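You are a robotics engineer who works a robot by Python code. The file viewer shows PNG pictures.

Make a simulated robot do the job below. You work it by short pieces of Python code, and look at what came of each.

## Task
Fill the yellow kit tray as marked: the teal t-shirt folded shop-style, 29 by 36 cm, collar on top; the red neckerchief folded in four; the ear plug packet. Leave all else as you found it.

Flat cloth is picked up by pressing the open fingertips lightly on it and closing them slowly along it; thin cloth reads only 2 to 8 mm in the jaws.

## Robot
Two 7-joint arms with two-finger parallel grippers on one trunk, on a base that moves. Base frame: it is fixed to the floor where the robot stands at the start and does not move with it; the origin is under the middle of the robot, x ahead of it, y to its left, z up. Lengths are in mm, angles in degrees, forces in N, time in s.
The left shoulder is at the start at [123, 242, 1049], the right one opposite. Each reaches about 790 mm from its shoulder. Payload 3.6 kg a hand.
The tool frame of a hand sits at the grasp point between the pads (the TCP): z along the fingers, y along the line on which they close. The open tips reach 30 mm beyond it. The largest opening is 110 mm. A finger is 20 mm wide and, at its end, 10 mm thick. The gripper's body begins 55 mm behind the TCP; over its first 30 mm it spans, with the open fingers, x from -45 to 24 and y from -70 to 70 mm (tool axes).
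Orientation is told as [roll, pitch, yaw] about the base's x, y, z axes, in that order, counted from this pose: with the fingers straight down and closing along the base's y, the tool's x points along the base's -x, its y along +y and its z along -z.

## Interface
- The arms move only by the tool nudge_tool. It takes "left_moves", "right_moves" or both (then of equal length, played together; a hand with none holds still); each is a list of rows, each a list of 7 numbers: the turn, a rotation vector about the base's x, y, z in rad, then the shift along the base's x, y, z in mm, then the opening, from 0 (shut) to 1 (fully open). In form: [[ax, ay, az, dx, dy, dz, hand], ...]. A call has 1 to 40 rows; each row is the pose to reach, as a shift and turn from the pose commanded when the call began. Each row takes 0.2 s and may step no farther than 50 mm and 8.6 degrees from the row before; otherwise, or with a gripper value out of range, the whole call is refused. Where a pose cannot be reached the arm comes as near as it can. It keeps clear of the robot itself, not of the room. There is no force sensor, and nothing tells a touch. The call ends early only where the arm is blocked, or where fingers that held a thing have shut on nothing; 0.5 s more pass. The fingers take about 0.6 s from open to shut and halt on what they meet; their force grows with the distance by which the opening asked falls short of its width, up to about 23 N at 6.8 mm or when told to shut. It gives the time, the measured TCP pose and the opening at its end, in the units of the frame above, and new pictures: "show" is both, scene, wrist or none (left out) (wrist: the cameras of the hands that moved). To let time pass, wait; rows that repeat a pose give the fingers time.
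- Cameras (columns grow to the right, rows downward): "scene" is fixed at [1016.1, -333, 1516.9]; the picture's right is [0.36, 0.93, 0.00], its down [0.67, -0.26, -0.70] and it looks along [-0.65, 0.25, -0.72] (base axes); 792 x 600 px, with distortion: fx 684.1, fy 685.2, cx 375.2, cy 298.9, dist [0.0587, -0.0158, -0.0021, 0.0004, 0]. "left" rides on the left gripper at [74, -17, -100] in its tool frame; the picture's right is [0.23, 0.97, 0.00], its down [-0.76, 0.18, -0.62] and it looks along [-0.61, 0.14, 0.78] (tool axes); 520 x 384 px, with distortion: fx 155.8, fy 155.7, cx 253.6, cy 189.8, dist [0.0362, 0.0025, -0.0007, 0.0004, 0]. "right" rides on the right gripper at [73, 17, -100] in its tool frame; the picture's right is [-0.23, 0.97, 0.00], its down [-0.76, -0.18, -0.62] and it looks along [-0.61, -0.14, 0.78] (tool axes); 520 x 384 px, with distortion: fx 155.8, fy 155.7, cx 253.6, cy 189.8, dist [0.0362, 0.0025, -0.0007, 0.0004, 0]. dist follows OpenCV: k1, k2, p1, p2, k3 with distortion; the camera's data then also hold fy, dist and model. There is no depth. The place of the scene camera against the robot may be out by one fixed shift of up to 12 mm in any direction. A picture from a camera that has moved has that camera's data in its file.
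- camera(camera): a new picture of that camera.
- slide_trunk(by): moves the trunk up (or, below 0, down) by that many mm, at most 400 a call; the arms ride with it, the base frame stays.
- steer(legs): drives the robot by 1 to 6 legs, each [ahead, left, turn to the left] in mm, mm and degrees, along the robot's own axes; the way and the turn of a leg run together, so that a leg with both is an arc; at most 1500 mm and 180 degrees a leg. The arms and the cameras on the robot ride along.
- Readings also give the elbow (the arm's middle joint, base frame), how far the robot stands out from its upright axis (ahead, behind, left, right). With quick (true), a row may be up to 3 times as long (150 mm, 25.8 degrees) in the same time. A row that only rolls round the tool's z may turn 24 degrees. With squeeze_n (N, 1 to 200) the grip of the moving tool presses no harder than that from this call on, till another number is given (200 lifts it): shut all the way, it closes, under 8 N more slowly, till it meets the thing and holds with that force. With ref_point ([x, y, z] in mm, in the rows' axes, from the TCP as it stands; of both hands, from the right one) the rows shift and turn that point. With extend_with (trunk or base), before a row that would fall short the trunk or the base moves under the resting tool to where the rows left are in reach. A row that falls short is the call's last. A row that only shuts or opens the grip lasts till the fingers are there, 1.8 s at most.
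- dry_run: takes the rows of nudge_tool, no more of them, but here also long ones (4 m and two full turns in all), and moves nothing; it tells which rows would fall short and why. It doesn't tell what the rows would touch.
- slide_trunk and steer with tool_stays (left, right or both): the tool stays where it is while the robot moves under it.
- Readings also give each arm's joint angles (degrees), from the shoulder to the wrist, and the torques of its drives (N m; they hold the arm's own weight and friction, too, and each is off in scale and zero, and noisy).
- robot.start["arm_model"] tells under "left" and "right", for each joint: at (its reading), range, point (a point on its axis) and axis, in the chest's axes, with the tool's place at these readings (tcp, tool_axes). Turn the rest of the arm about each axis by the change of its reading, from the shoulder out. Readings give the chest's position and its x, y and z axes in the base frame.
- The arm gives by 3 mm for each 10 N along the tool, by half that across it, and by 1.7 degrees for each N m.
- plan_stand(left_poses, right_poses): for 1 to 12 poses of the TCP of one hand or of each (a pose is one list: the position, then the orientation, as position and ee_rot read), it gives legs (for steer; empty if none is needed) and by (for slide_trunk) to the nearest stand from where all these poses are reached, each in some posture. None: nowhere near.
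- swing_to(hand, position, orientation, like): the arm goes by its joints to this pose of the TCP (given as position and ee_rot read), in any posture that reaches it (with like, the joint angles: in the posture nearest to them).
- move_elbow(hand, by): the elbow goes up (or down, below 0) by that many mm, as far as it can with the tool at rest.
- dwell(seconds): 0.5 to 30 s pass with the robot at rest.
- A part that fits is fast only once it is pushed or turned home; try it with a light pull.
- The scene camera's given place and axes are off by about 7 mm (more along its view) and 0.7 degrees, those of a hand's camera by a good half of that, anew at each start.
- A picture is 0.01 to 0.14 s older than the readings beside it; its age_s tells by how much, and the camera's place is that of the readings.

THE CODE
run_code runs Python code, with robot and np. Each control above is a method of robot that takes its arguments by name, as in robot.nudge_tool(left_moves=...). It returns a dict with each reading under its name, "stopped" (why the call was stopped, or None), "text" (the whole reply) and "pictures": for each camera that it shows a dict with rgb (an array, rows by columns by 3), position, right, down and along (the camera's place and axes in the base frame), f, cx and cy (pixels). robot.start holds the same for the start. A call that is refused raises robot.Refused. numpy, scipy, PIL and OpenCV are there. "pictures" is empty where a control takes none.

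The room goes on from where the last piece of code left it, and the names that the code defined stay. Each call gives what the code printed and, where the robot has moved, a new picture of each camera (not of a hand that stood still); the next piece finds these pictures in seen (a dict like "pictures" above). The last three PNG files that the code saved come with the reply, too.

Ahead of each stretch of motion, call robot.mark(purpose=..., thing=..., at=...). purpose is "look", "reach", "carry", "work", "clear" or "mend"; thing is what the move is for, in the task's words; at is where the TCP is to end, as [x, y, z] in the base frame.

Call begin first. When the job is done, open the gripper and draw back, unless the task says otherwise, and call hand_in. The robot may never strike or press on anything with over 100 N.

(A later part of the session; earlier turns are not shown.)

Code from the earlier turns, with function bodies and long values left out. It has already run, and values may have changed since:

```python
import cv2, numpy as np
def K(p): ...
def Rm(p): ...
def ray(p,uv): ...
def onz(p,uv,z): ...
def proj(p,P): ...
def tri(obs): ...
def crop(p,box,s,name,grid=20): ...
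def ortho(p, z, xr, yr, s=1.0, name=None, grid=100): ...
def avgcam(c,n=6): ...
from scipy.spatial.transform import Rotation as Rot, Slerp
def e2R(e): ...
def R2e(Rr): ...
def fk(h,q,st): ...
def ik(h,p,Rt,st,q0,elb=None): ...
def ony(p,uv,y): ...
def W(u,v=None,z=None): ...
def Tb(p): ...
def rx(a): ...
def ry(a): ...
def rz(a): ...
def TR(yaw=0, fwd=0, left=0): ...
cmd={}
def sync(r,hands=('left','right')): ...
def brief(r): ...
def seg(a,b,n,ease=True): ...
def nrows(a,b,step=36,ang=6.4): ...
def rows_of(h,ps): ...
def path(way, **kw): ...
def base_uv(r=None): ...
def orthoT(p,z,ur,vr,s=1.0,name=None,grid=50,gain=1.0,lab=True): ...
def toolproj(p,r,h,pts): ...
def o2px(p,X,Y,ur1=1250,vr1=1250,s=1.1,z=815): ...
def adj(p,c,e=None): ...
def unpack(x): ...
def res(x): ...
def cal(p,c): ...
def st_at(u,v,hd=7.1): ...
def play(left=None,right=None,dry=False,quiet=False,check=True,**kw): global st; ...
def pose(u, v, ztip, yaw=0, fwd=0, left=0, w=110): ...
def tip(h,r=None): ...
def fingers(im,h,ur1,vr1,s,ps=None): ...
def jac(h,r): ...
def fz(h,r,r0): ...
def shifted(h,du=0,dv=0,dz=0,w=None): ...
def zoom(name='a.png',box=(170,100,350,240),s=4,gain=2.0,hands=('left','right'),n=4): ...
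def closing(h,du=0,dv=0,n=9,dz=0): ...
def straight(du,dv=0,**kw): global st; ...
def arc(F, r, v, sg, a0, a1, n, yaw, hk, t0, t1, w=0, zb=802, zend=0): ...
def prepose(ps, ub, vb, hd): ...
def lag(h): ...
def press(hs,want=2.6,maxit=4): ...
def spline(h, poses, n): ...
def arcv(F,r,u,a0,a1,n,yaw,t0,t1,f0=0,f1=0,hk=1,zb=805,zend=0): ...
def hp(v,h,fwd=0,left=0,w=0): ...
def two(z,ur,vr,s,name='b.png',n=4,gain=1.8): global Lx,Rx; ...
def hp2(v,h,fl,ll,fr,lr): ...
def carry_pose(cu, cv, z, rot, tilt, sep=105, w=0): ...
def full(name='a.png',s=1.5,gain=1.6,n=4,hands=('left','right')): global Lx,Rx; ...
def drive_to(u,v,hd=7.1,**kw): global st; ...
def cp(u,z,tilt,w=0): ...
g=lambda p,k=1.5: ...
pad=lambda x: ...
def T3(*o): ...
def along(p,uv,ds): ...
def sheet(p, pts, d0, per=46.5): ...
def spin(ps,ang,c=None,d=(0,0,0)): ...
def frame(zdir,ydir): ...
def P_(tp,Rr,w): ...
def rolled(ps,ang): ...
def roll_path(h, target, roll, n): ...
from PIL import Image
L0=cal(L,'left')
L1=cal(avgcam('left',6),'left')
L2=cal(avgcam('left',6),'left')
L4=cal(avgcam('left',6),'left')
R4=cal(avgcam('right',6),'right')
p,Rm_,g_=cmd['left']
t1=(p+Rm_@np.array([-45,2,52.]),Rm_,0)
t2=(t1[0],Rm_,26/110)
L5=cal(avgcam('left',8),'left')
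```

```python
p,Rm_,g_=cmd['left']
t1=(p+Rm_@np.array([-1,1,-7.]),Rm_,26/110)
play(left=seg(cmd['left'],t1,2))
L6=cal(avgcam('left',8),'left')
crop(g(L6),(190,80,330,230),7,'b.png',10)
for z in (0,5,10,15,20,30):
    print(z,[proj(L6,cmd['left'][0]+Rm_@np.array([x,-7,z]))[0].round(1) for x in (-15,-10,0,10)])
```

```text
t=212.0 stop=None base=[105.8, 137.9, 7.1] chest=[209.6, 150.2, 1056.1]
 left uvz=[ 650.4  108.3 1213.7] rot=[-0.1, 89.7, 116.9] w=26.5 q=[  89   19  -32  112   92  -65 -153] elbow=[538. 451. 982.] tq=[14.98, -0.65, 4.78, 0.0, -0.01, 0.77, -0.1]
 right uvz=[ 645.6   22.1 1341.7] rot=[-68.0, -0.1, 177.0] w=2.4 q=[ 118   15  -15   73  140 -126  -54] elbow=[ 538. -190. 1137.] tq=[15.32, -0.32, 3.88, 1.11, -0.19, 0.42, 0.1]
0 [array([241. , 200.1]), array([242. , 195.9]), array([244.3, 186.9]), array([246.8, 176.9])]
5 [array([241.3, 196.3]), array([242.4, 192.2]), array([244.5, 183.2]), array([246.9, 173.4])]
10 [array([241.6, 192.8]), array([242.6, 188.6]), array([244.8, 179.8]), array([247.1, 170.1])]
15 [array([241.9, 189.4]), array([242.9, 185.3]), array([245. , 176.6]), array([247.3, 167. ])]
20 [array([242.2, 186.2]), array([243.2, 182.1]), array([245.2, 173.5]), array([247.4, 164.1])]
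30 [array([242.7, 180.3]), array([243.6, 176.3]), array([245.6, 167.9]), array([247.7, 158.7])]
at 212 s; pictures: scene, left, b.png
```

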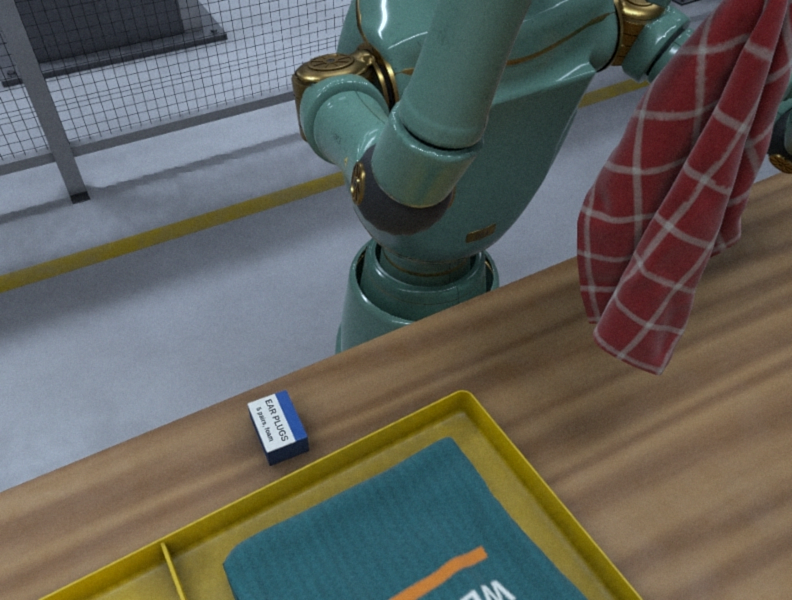

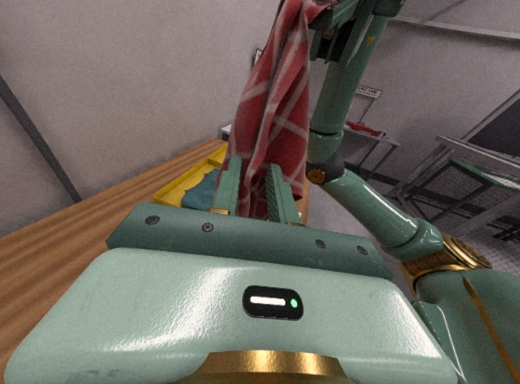

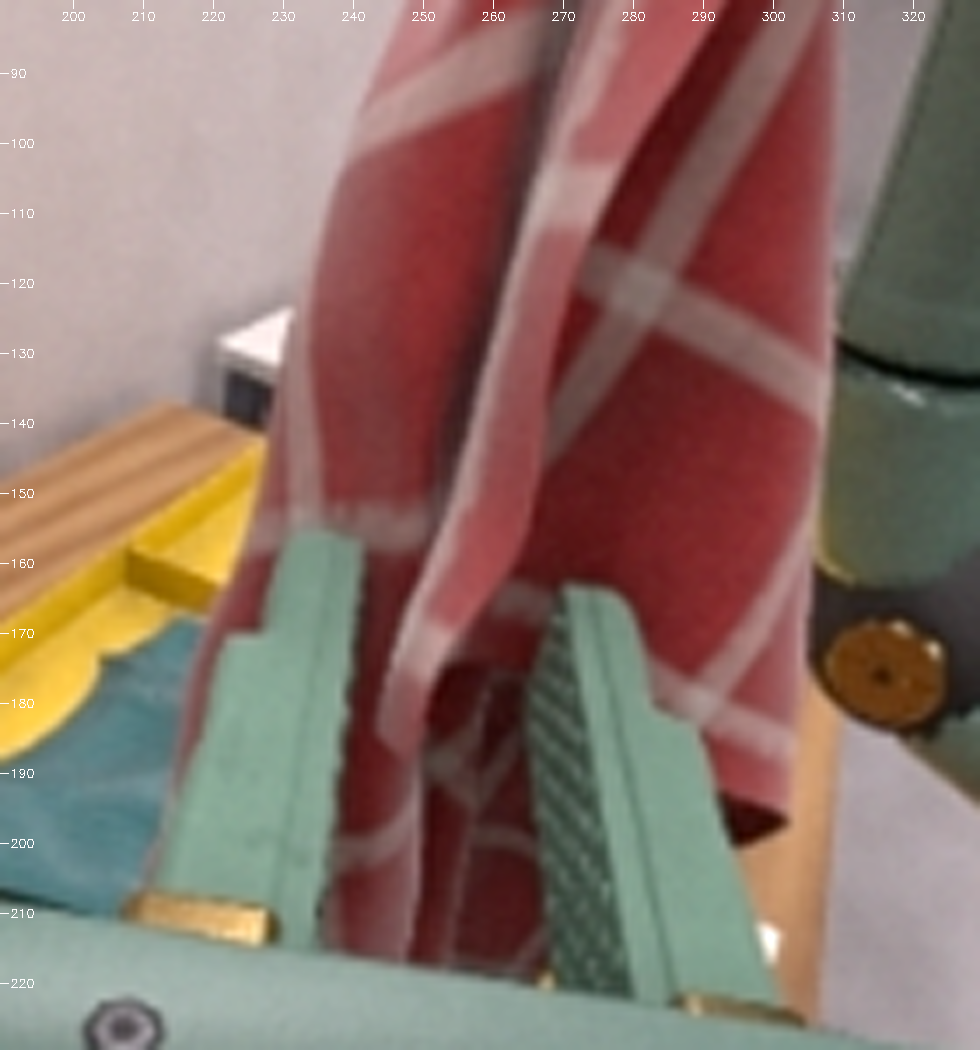

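```python
p,Rm_,g_=cmd['left']
t2=(p+Rm_@np.array([0,-8,0.]),Rm_,0)
play(left=seg(cmd['left'],t2,4,False)+[t2],quiet=True)
L7=cal(avgcam('left',6),'left')
crop(g(L7),(190,80,330,230),6,'a.png',10)
t3=(t2[0]+Rm_@np.array([40,8,-50.]),Rm_,0)
robot.mark(purpose='work',thing='red neckerchief',at=[float(x) for x in t3[0]])
play(left=seg(cmd['left'],t3,4))
L8=cal(avgcam('left',8),'left')
crop(g(L8),(190,50,330,230),6,'b.png',10)
```

```text
t=215.2 stop=None base=[105.8, 137.9, 7.1] chest=[209.6, 150.1, 1056.1]
 left uvz=[ 633.2  154.4 1253.8] rot=[171.1, 90.0, -72.0] w=2.2 q=[  94   25  -28  112  101  -68 -151] elbow=[ 531.  485. 1010.] tq=[14.35, 0.87, 4.95, -0.7, -0.05, 0.78, -0.13]
 right uvz=[ 645.6   22.1 1341.6] rot=[-68.1, -0.1, 177.1] w=2.4 q=[ 118   14  -15   73  140 -126  -54] elbow=[ 538. -190. 1136.] tq=[15.63, -0.39, 3.87, 1.28, -0.21, 0.37, 0.1]
at 218 s; pictures: scene, left, a.png, b.png
```

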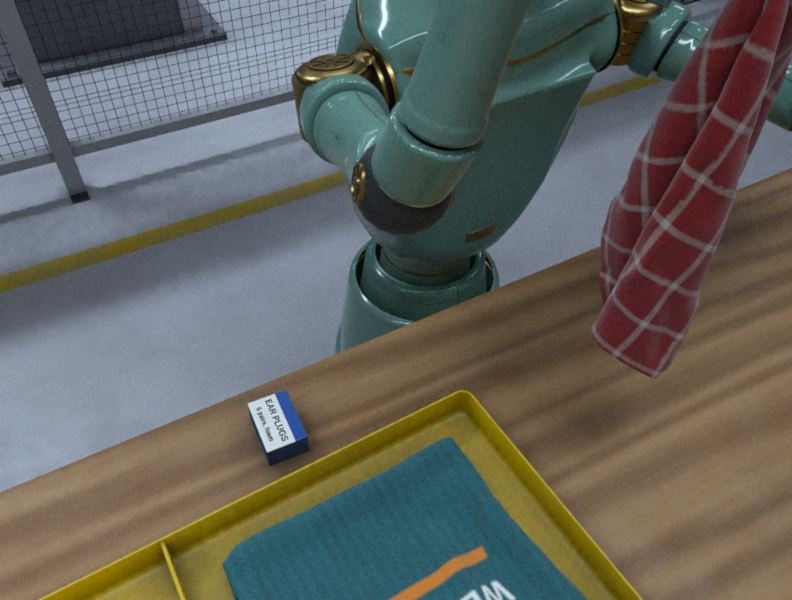

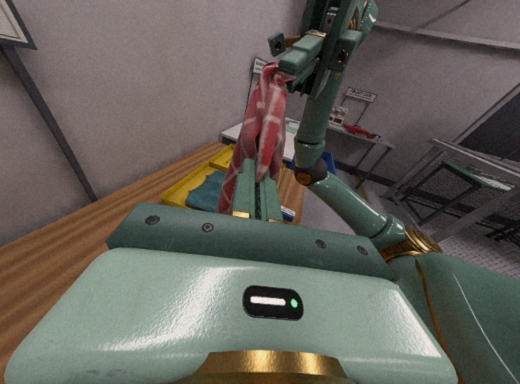

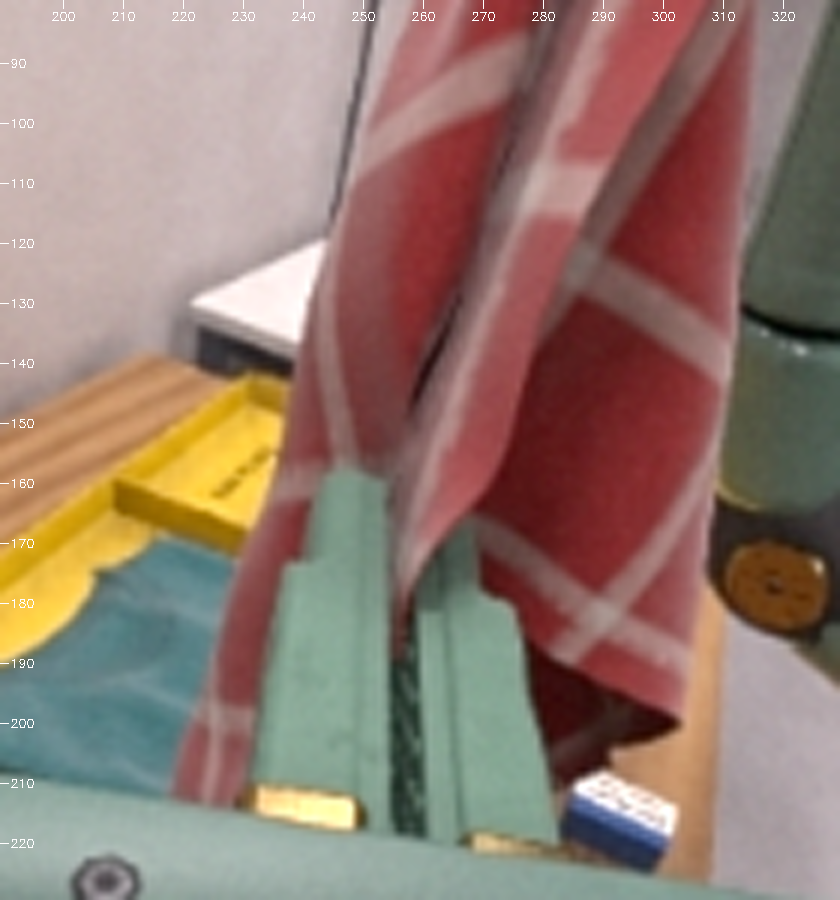

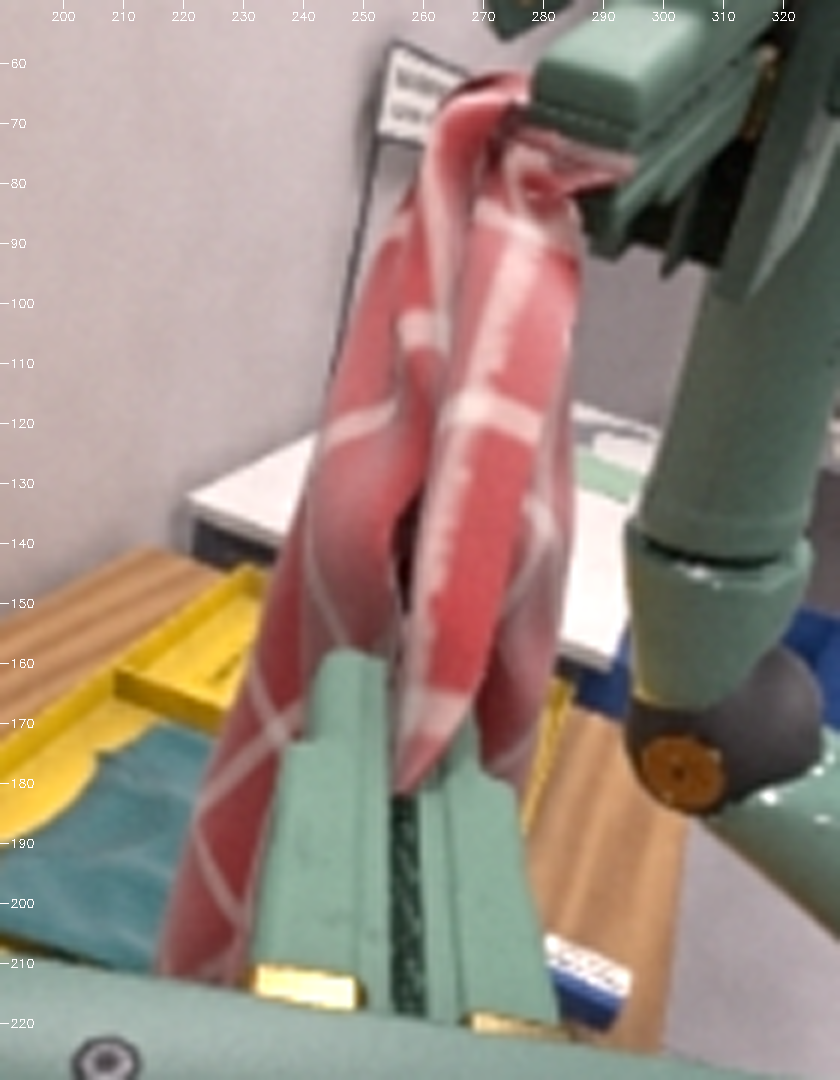

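```python
ims=[crop(g(p,1.9),(215,120,285,220),7,'a.png',10) for p in (L0,L1,L2)]
Image.fromarray(np.hstack(ims)).save('a.png')
ims=[crop(g(p,1.9),(215,120,285,220),7,'b.png',10) for p in (L5,L6,L7)]
Image.fromarray(np.hstack(ims)).save('b.png')
crop(g(avgcam('left',16),1.8),(215,90,295,220),8,'c.png',10)
```

```text
at 218 s; pictures: a.png, b.png, c.png
```

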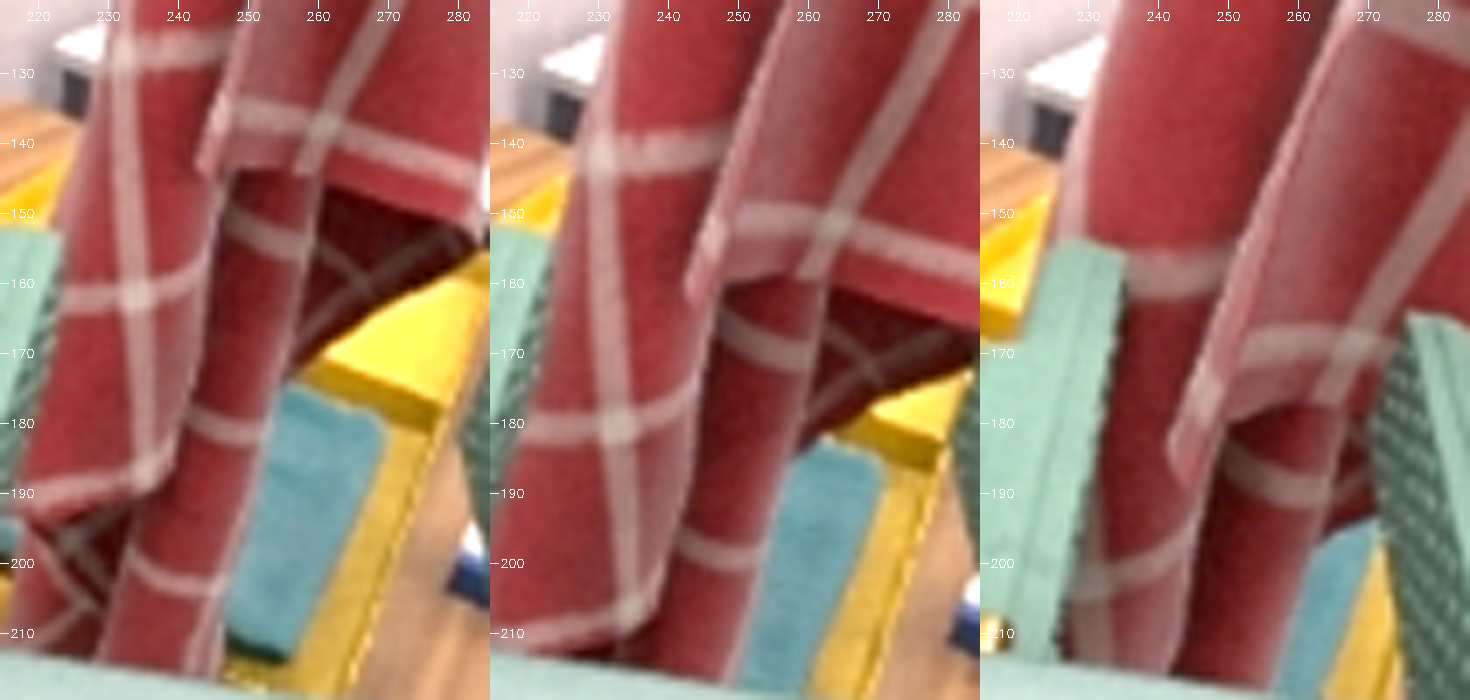

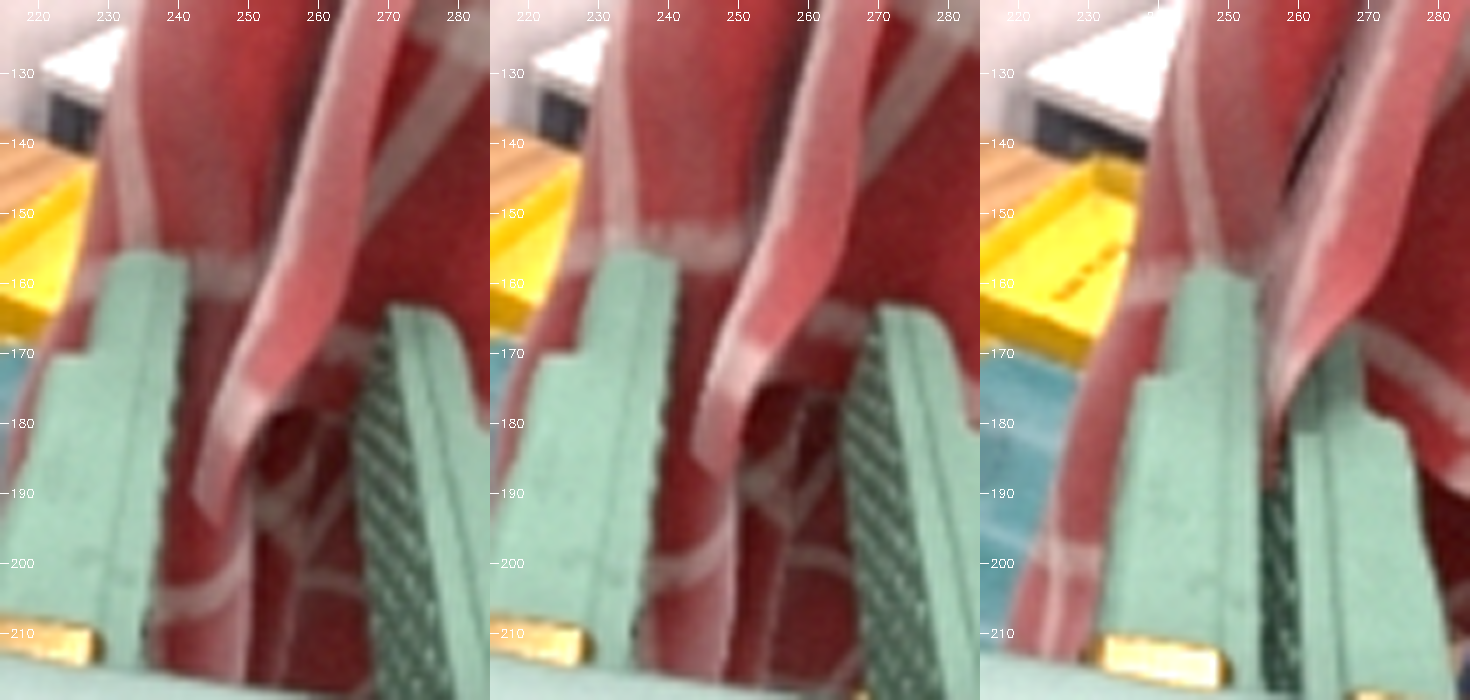

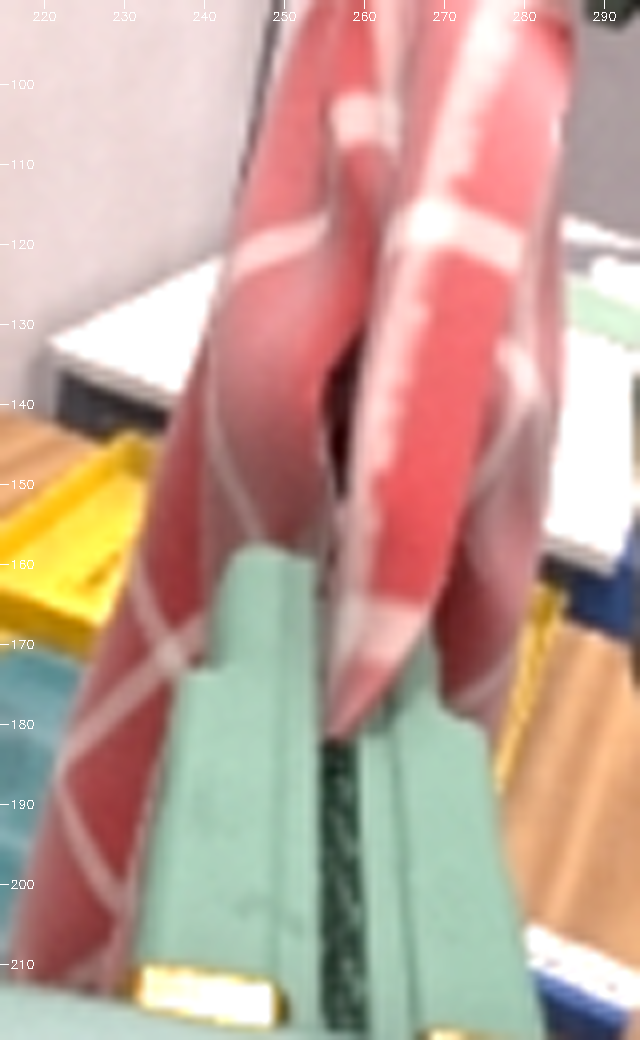

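```python
p,Rm_,g_=cmd['left']
t1=(p+Rm_@np.array([-39,22,48.]),Rm_,0)
t2=(t1[0],Rm_,18/110)
robot.mark(purpose='mend',thing='red neckerchief',at=[float(x) for x in t1[0]])
play(left=seg(cmd['left'],t1,4)+[t2,t2,t2])
L9=cal(avgcam('left',8),'left')
crop(g(L9),(190,80,330,230),7,'b.png',10)
```

```text
t=219.3 stop=None base=[105.8, 137.9, 7.1] chest=[209.4, 150.2, 1056.4]
 left uvz=[ 628.9  102.4 1214.9] rot=[174.9, 90.0, -68.3] w=18.1 q=[  89   19  -32  116   89  -65 -147] elbow=[538. 452. 983.] tq=[14.47, 0.4, 4.9, -0.3, -0.15, 0.79, -0.07]
 right uvz=[ 645.5   22.  1341.7] rot=[-68.0, -0.1, 177.0] w=2.4 q=[ 118   15  -15   73  140 -126  -54] elbow=[ 538. -190. 1137.] tq=[15.35, -0.67, 3.8, 1.31, -0.18, 0.4, 0.11]
at 222 s; pictures: scene, left, b.png
```

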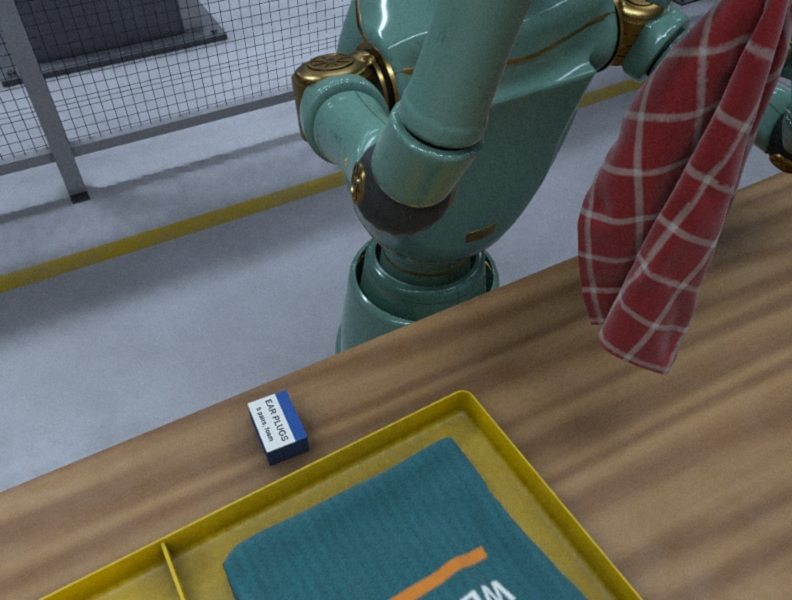

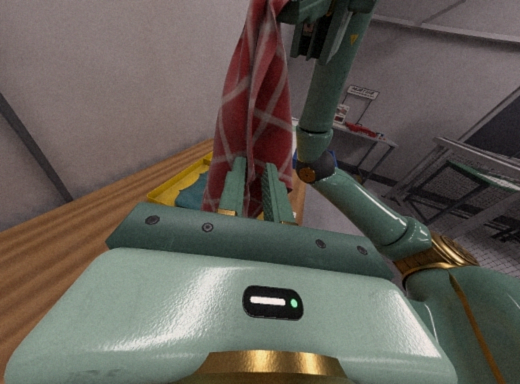

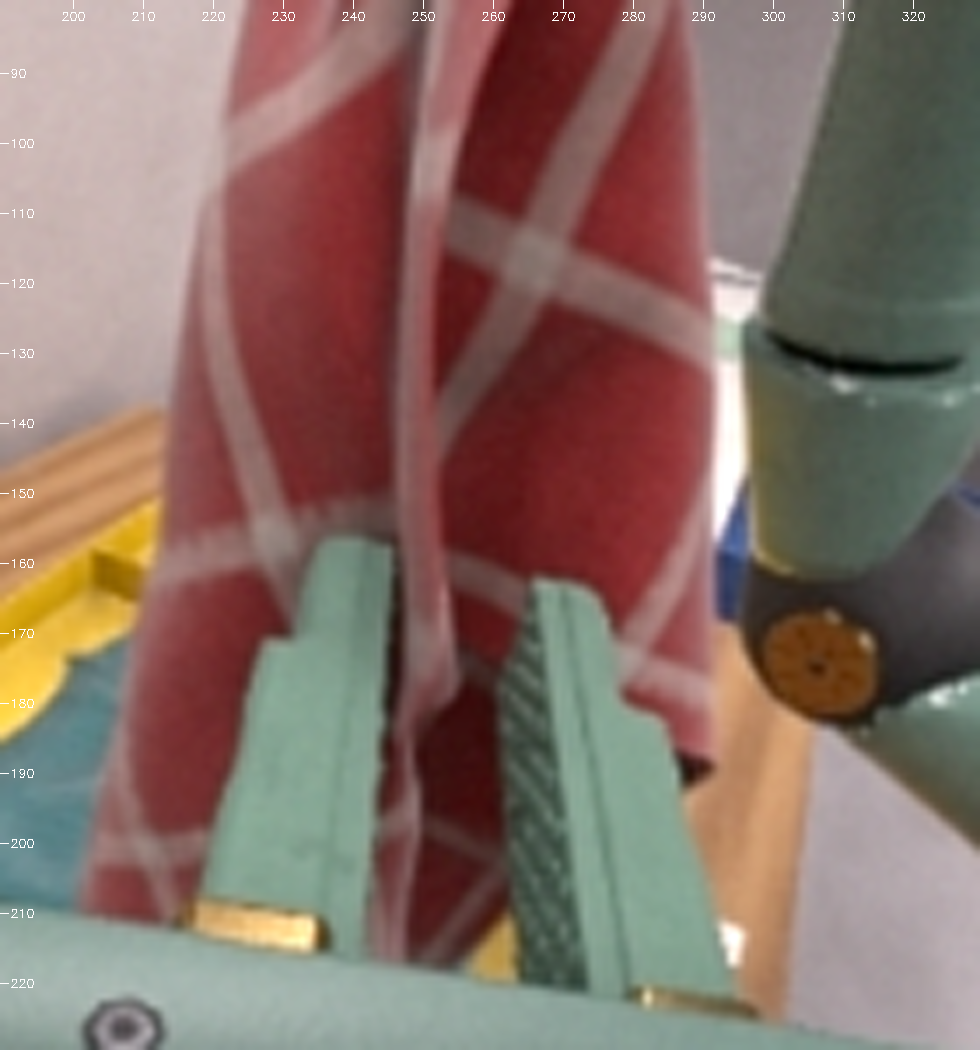

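```python
p,Rm_,g_=cmd['left']
t1=(p+Rm_@np.array([-2,15,-3.]),Rm_,18/110)
play(left=seg(cmd['left'],t1,2))
L10=cal(avgcam('left',8),'left')
crop(g(L10),(180,80,320,230),7,'b.png',10)
```

```text
t=223.1 stop=None base=[105.8, 137.9, 7.1] chest=[209.4, 150.1, 1056.4]
 left uvz=[ 614.   100.3 1212.9] rot=[173.4, 90.0, -69.7] w=18.1 q=[  89   20  -33  119   87  -66 -143] elbow=[537. 454. 982.] tq=[13.27, 0.28, 4.83, -0.12, -0.2, 0.74, -0.12]
 right uvz=[ 645.5   22.  1341.7] rot=[-68.0, -0.1, 177.0] w=2.4 q=[ 118   15  -15   73  140 -126  -54] elbow=[ 538. -190. 1137.] tq=[15.11, -0.43, 3.82, 1.38, -0.2, 0.43, 0.14]
at 225 s; pictures: scene, left, b.png
```

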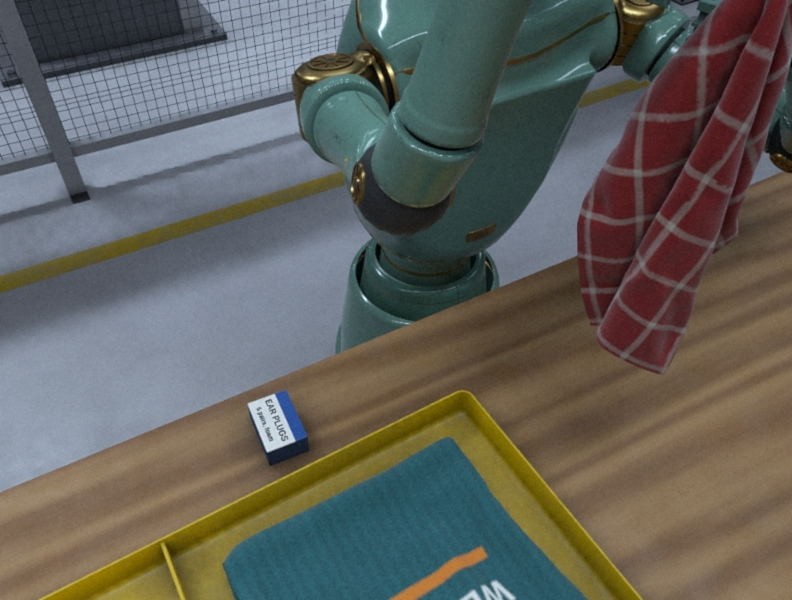

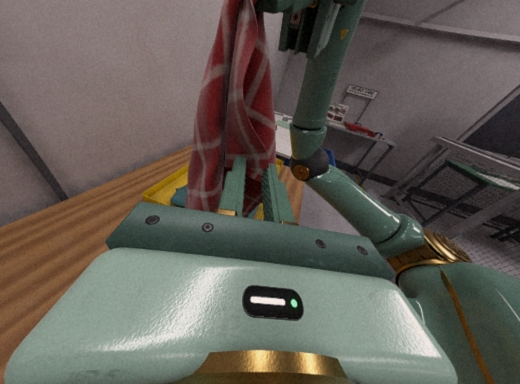

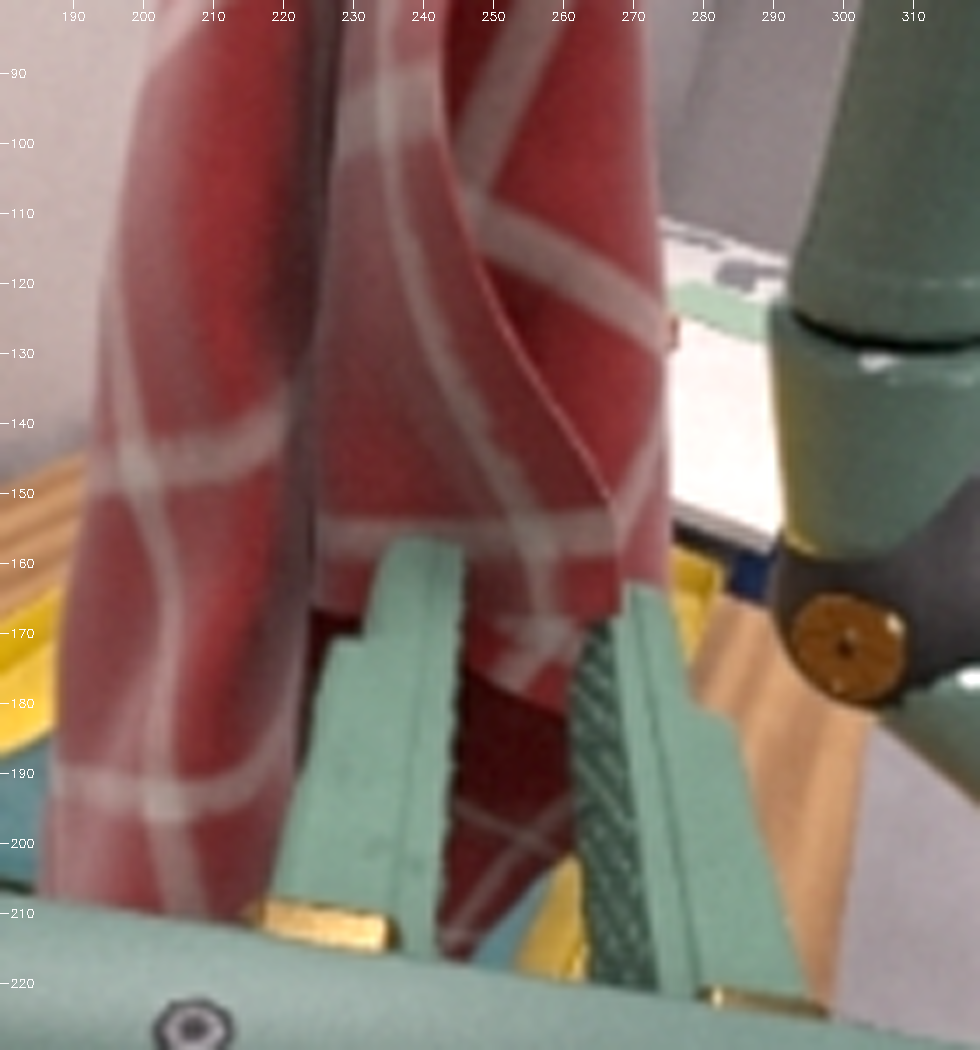

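```python
p,Rm_,g_=cmd['left']
t1=(p+Rm_@np.array([2,-9,4.]),Rm_,18/110)
play(left=seg(cmd['left'],t1,2))
L11=cal(avgcam('left',8),'left')
crop(g(L11),(180,80,320,230),7,'b.png',10)
```

```text
t=225.5 stop=None base=[105.8, 137.9, 7.1] chest=[209.5, 150.1, 1056.4]
 left uvz=[ 624.    99.1 1214.5] rot=[-179.8, 90.0, -62.9] w=18.1 q=[  89   19  -33  117   88  -65 -146] elbow=[539. 451. 984.] tq=[14.01, -0.58, 5.08, -0.06, -0.2, 0.88, -0.09]
 right uvz=[ 645.6   22.  1341.7] rot=[-68.0, -0.1, 177.0] w=2.4 q=[ 118   15  -15   73  140 -126  -54] elbow=[ 538. -190. 1137.] tq=[15.45, -0.32, 3.76, 1.29, -0.15, 0.37, 0.14]
at 226 s; pictures: scene, left, b.png
```

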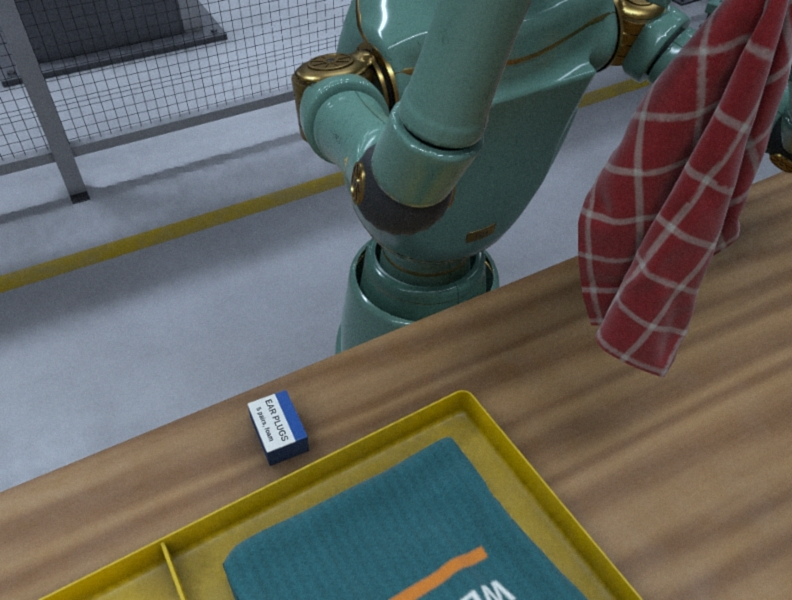

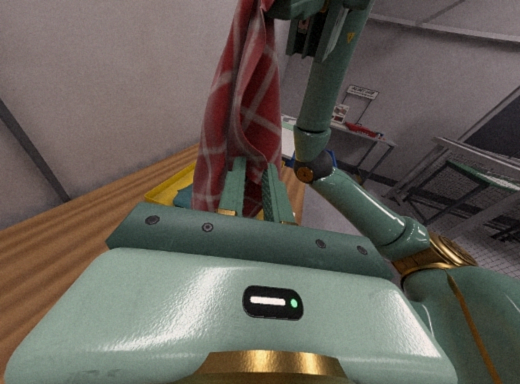

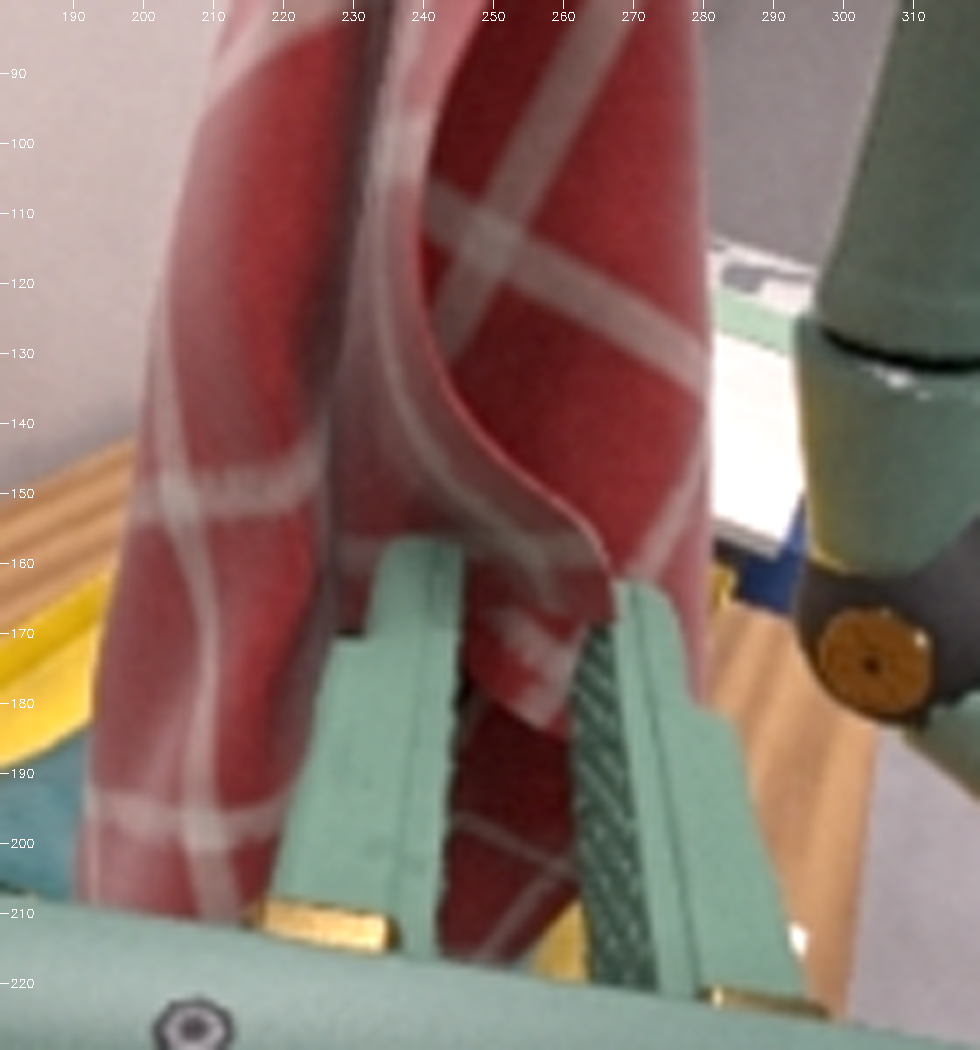

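```python
p,Rm_,g_=cmd['left']
t2=(p+Rm_@np.array([1,2,2.]),Rm_,0)
play(left=seg(cmd['left'],t2,5,False)+[t2],quiet=True)
L12=cal(avgcam('left',8),'left')
crop(g(L12),(180,80,320,230),6,'a.png',10)
t3=(t2[0]+Rm_@np.array([40,-12,-45.]),Rm_,0)
robot.mark(purpose='work',thing='red neckerchief',at=[float(x) for x in t3[0]])
play(left=seg(cmd['left'],t3,4))
L13=cal(avgcam('left',8),'left')
crop(g(L13),(190,50,330,230),6,'b.png',10)
```

```text
t=229.4 stop=None base=[105.8, 137.9, 7.1] chest=[209.8, 150.3, 1055.7]
 left uvz=[ 618.3  143.8 1255.5] rot=[101.3, 89.8, -141.8] w=1.6 q=[  94   24  -28  115   99  -69 -146] elbow=[ 534.  480. 1013.] tq=[13.35, 0.15, 4.67, -0.77, -0.26, 0.82, -0.06]
 right uvz=[ 645.6   22.1 1341.6] rot=[-68.0, -0.1, 177.0] w=2.4 q=[ 118   15  -15   73  140 -126  -54] elbow=[ 538. -190. 1136.] tq=[15.37, -0.44, 3.72, 1.14, -0.14, 0.39, 0.11]
at 231 s; pictures: scene, left, a.png, b.png
```

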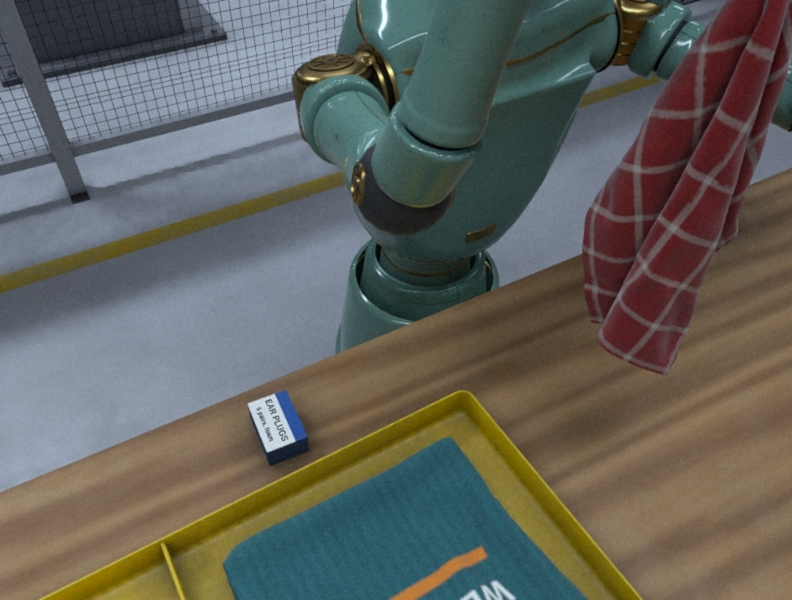

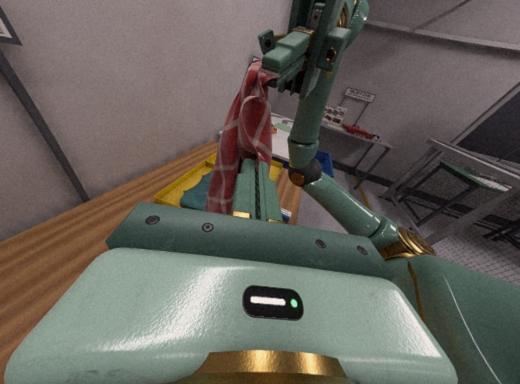

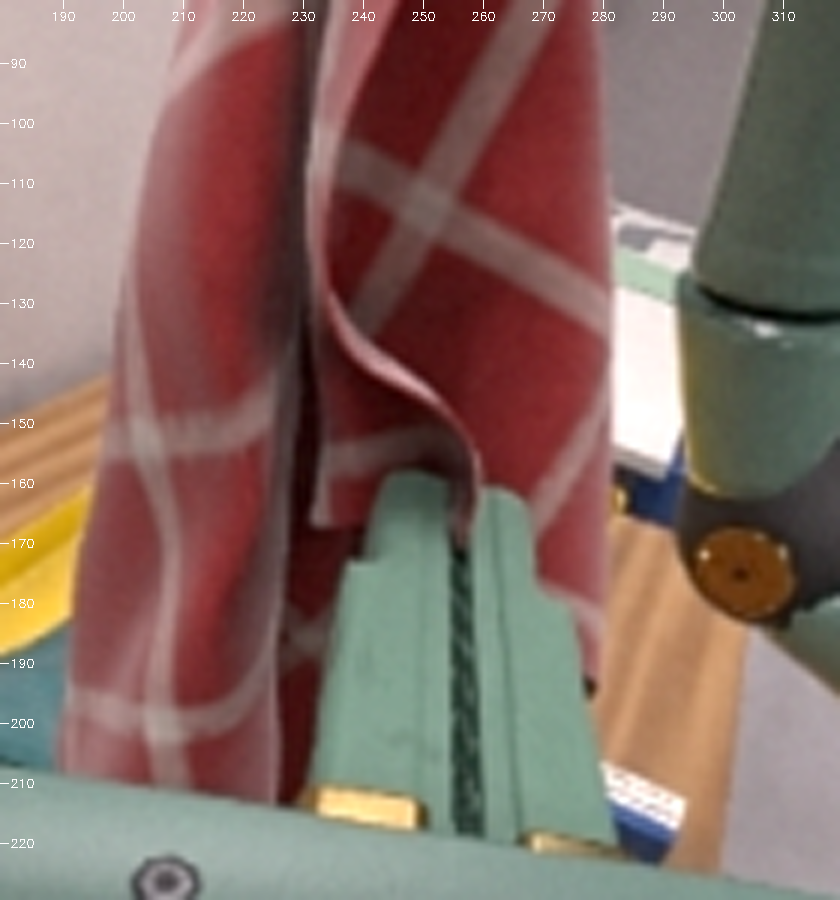

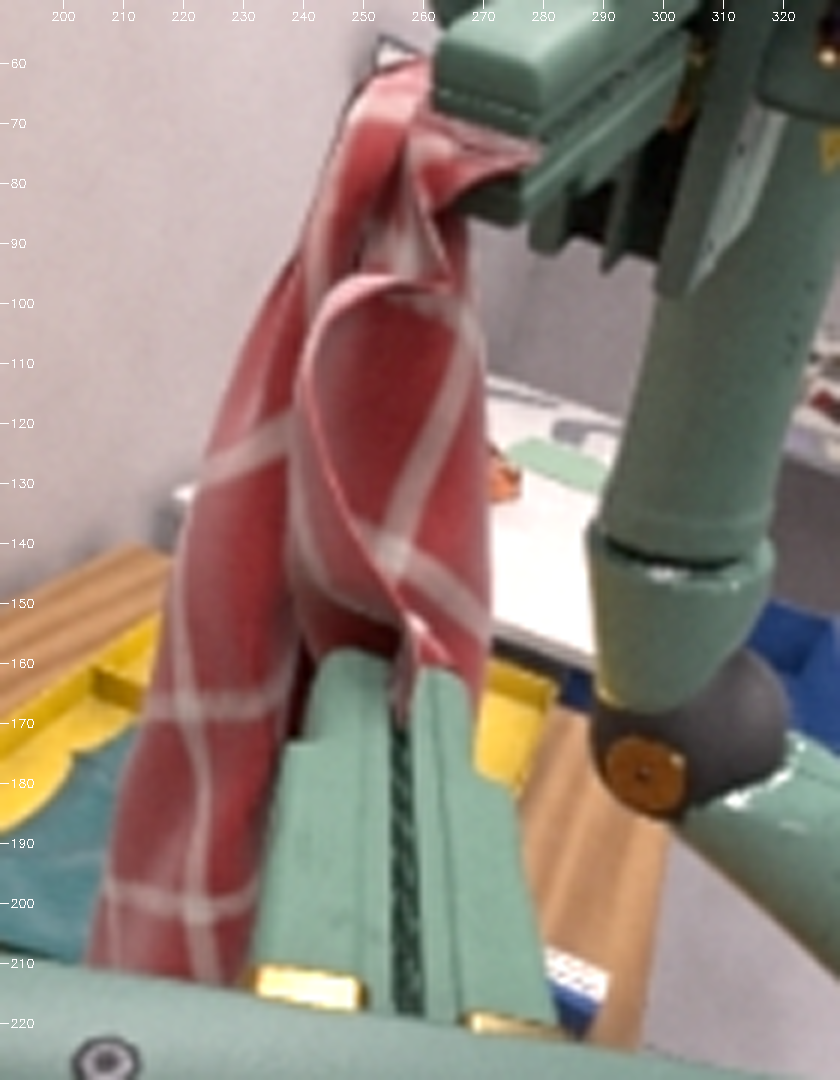

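```python
print(tip('left'),tip('right'))
RL=frame([0.0,-1,-1],[1,0,0]); print('RL x',Tb(RL[:,0]))
if Tb(RL[:,0])[2]>0: RL=frame([0.0,-1,-1],[-1,0,0])
print('RL x',Tb(RL[:,0]))
RRa=frame([0.25,1,0],[1,0,0]); 
if Tb(RRa[:,0])[2]<0: RRa=frame([0.25,1,0],[-1,0,0])
print('RRa',Tb(RRa[:,0]),Tb(RRa[:,1]))
l1=shifted('left',4,-2,50); r1=shifted('right',0,-6,-75)
l2=(l1[0]+W(2,0,20),l1[1],0); r2=(r1[0]+W(-5,-100,-5),r1[1],40/110)
r1o=(r1[0],r1[1],30/110)
Lp=seg(cmd['left'],l1,4)+[l1,l1]+seg(l1,l2,4)
Rp=seg(cmd['right'],r1,4)+[r1o,r1o]+seg(r1o,r2,4)
sv=dict(cmd)
cmd['left']=l2; cmd['right']=r2
lT=P_(np.array([640,85,1395.]),RL,0)
Lp2=roll_path('left',lT,-180,28)
rT=P_(np.array([600,-110,1040.]),RRa,45)
Rp2=spline('right',[(r2[0]+W(-25,-60,-90),Rot.from_rotvec(.45*Rot.from_matrix(RRa@r2[1].T).as_rotvec()).as_matrix()@r2[1],42/110),rT],20)
cmd.update(sv)
def steps(P): 
    return max(np.linalg.norm(a[0]-b[0]) for a,b in zip(P,P[1:])),max(np.degrees(Rot.from_matrix(a[1]@b[1].T).magnitude()) for a,b in zip(P,P[1:]))
print(steps(Lp+Lp2),steps(Rp+Rp2))
play(left=Lp+Lp2,right=Rp+Rp2,dry=True)
```

```text
[ 628.5  115.6 1255.5] [ 650.4   49.5 1330.4]
RL x [-0.   0.7 -0.7]
RL x [-0.   0.7 -0.7]
RRa [0. 0. 1.] [ 1.  -0.2  0. ]
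(np.float64(14.903006722638219), np.float64(7.974506975968207)) (np.float64(29.761626207773826), np.float64(5.474660615029947))
left hand would fall short: row 32, 33, 34, 35, 36, 37, 38 (row 32: the arm is stretched; short by 4.0 mm and 5.0 degrees; the last pose is in reach with the trunk moved by 100.0 mm; with extend_with the robot looks for a place from which the rows are in reach)
at 231 s; pictures: scene
```

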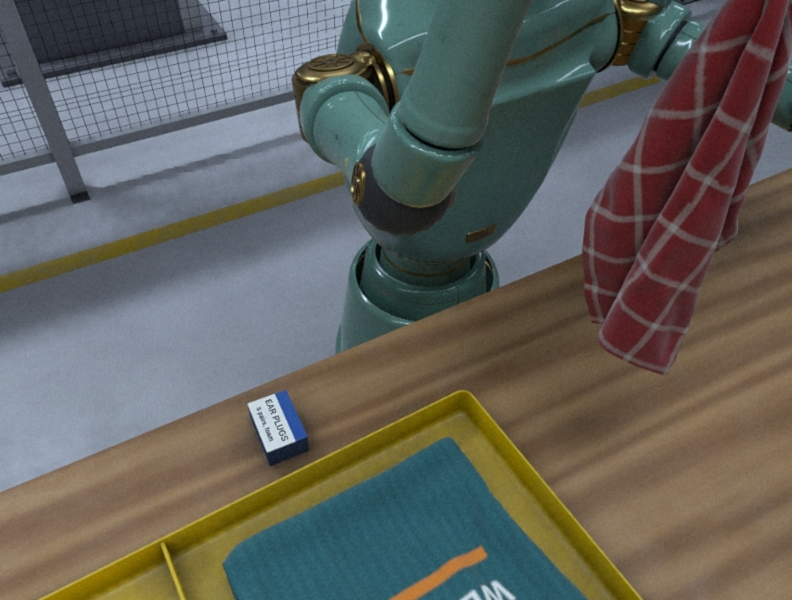

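```python
def RLf(yaw,pitch):
    z=rz(yaw)@np.array([0,-np.cos(np.radians(pitch)),-np.sin(np.radians(pitch))]); y=rz(yaw)@np.array([1,0,0.])
    R_=frame(z,y)
    return R_ if R_[2,0]<0 else frame(z,-y)
for (u,v,z,yaw,pi) in [(620,100,1370,20,35),(610,100,1365,25,40),(620,100,1370,20,30),(600,110,1360,20,40),(620,100,1370,30,35)]:
    cmd['left']=l2
    lT=P_(np.array([u,v,z*1.]),RLf(yaw,pi),0); Lp2=roll_path('left',lT,-180,28); cmd.update(sv)
    print((u,v,z,yaw,pi),end=' '); play(left=Lp+Lp2,right=Rp+Rp2,dry=True)
```

```text
(620, 100, 1370, 20, 35) left hand would fall short: row 38 (row 38: joint 2, 7 at its end (1 is at the shoulder); short by 1.0 mm and 140.0 degrees; another posture of the arm reaches the last pose; with extend_with the robot looks for a place from which the rows are in reach)
(610, 100, 1365, 25, 40) left hand would fall short: row 38 (row 38: joint 2, 7 at its end (1 is at the shoulder); short by 1.0 mm and 130.0 degrees; another posture of the arm reaches the last pose; with extend_with the robot looks for a place from which the rows are in reach)
(620, 100, 1370, 20, 30) left hand would fall short: row 38 (row 38: joint 2, 7 at its end (1 is at the shoulder); short by 2.0 mm and 140.0 degrees; another posture of the arm reaches the last pose; with extend_with the robot looks for a place from which the rows are in reach)
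(600, 110, 1360, 20, 40) left hand would fall short: row 38 (row 38: joint 2, 7 at its end (1 is at the shoulder); short by 2.0 mm and 125.0 degrees; another posture of the arm reaches the last pose; with extend_with the robot looks for a place from which the rows are in reach)
(620, 100, 1370, 30, 35) left hand would fall short: row 38 (row 38: joint 2, 7 at its end (1 is at the shoulder); short by 3.0 mm and 129.0 degrees; another posture of the arm reaches the last pose; with extend_with the robot looks for a place from which the rows are in reach)
at 231 s; pictures: scene
```

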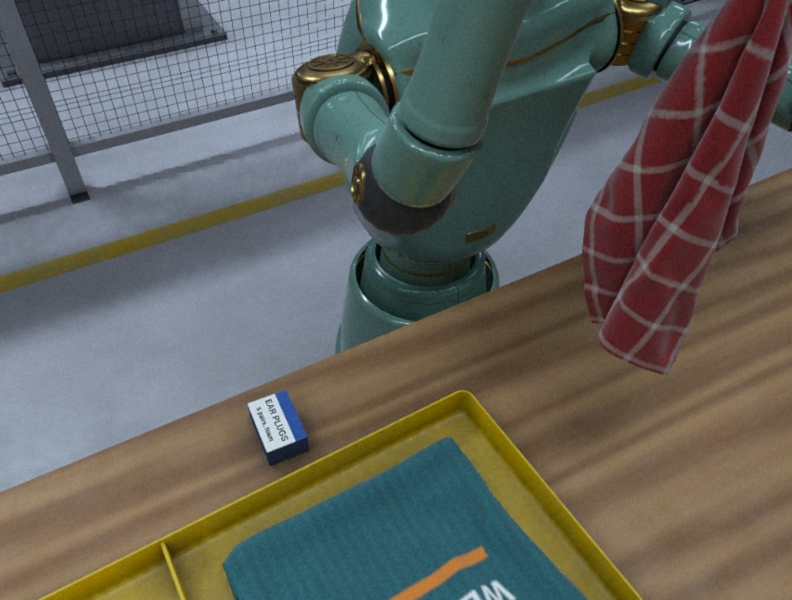

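```python
cmd['left']=l2
lT=P_(np.array([615,100,1370.]),RLf(20,35),0); Lp2=roll_path('left',lT,-180,28); cmd.update(sv)
robot.mark(purpose='work',thing='red neckerchief',at=[float(x) for x in lT[0]])
play(left=Lp+Lp2[:7],right=Rp+Rp2[:7])
full(s=2)
```

```text
t=234.7 stop=None base=[105.8, 137.9, 7.1] chest=[209.1, 150.2, 1056.8]
 left uvz=[ 620.6  137.8 1339.2] rot=[78.1, 53.1, -162.6] w=1.6 q=[ 116   23  -36   97  113  -75 -110] elbow=[ 531.  473. 1122.] tq=[13.43, -0.57, 4.24, -1.23, -0.28, 0.92, -0.02]
 right uvz=[ 621.8 -137.3 1197.9] rot=[-71.7, 29.1, -179.2] w=40.8 q=[  83   31   10  100  154 -134  -82] elbow=[ 499. -284.  972.] tq=[13.82, 3.22, 2.46, 1.11, -0.04, 0.35, 0.2]
at 237 s; pictures: scene, right, left, a.png
```

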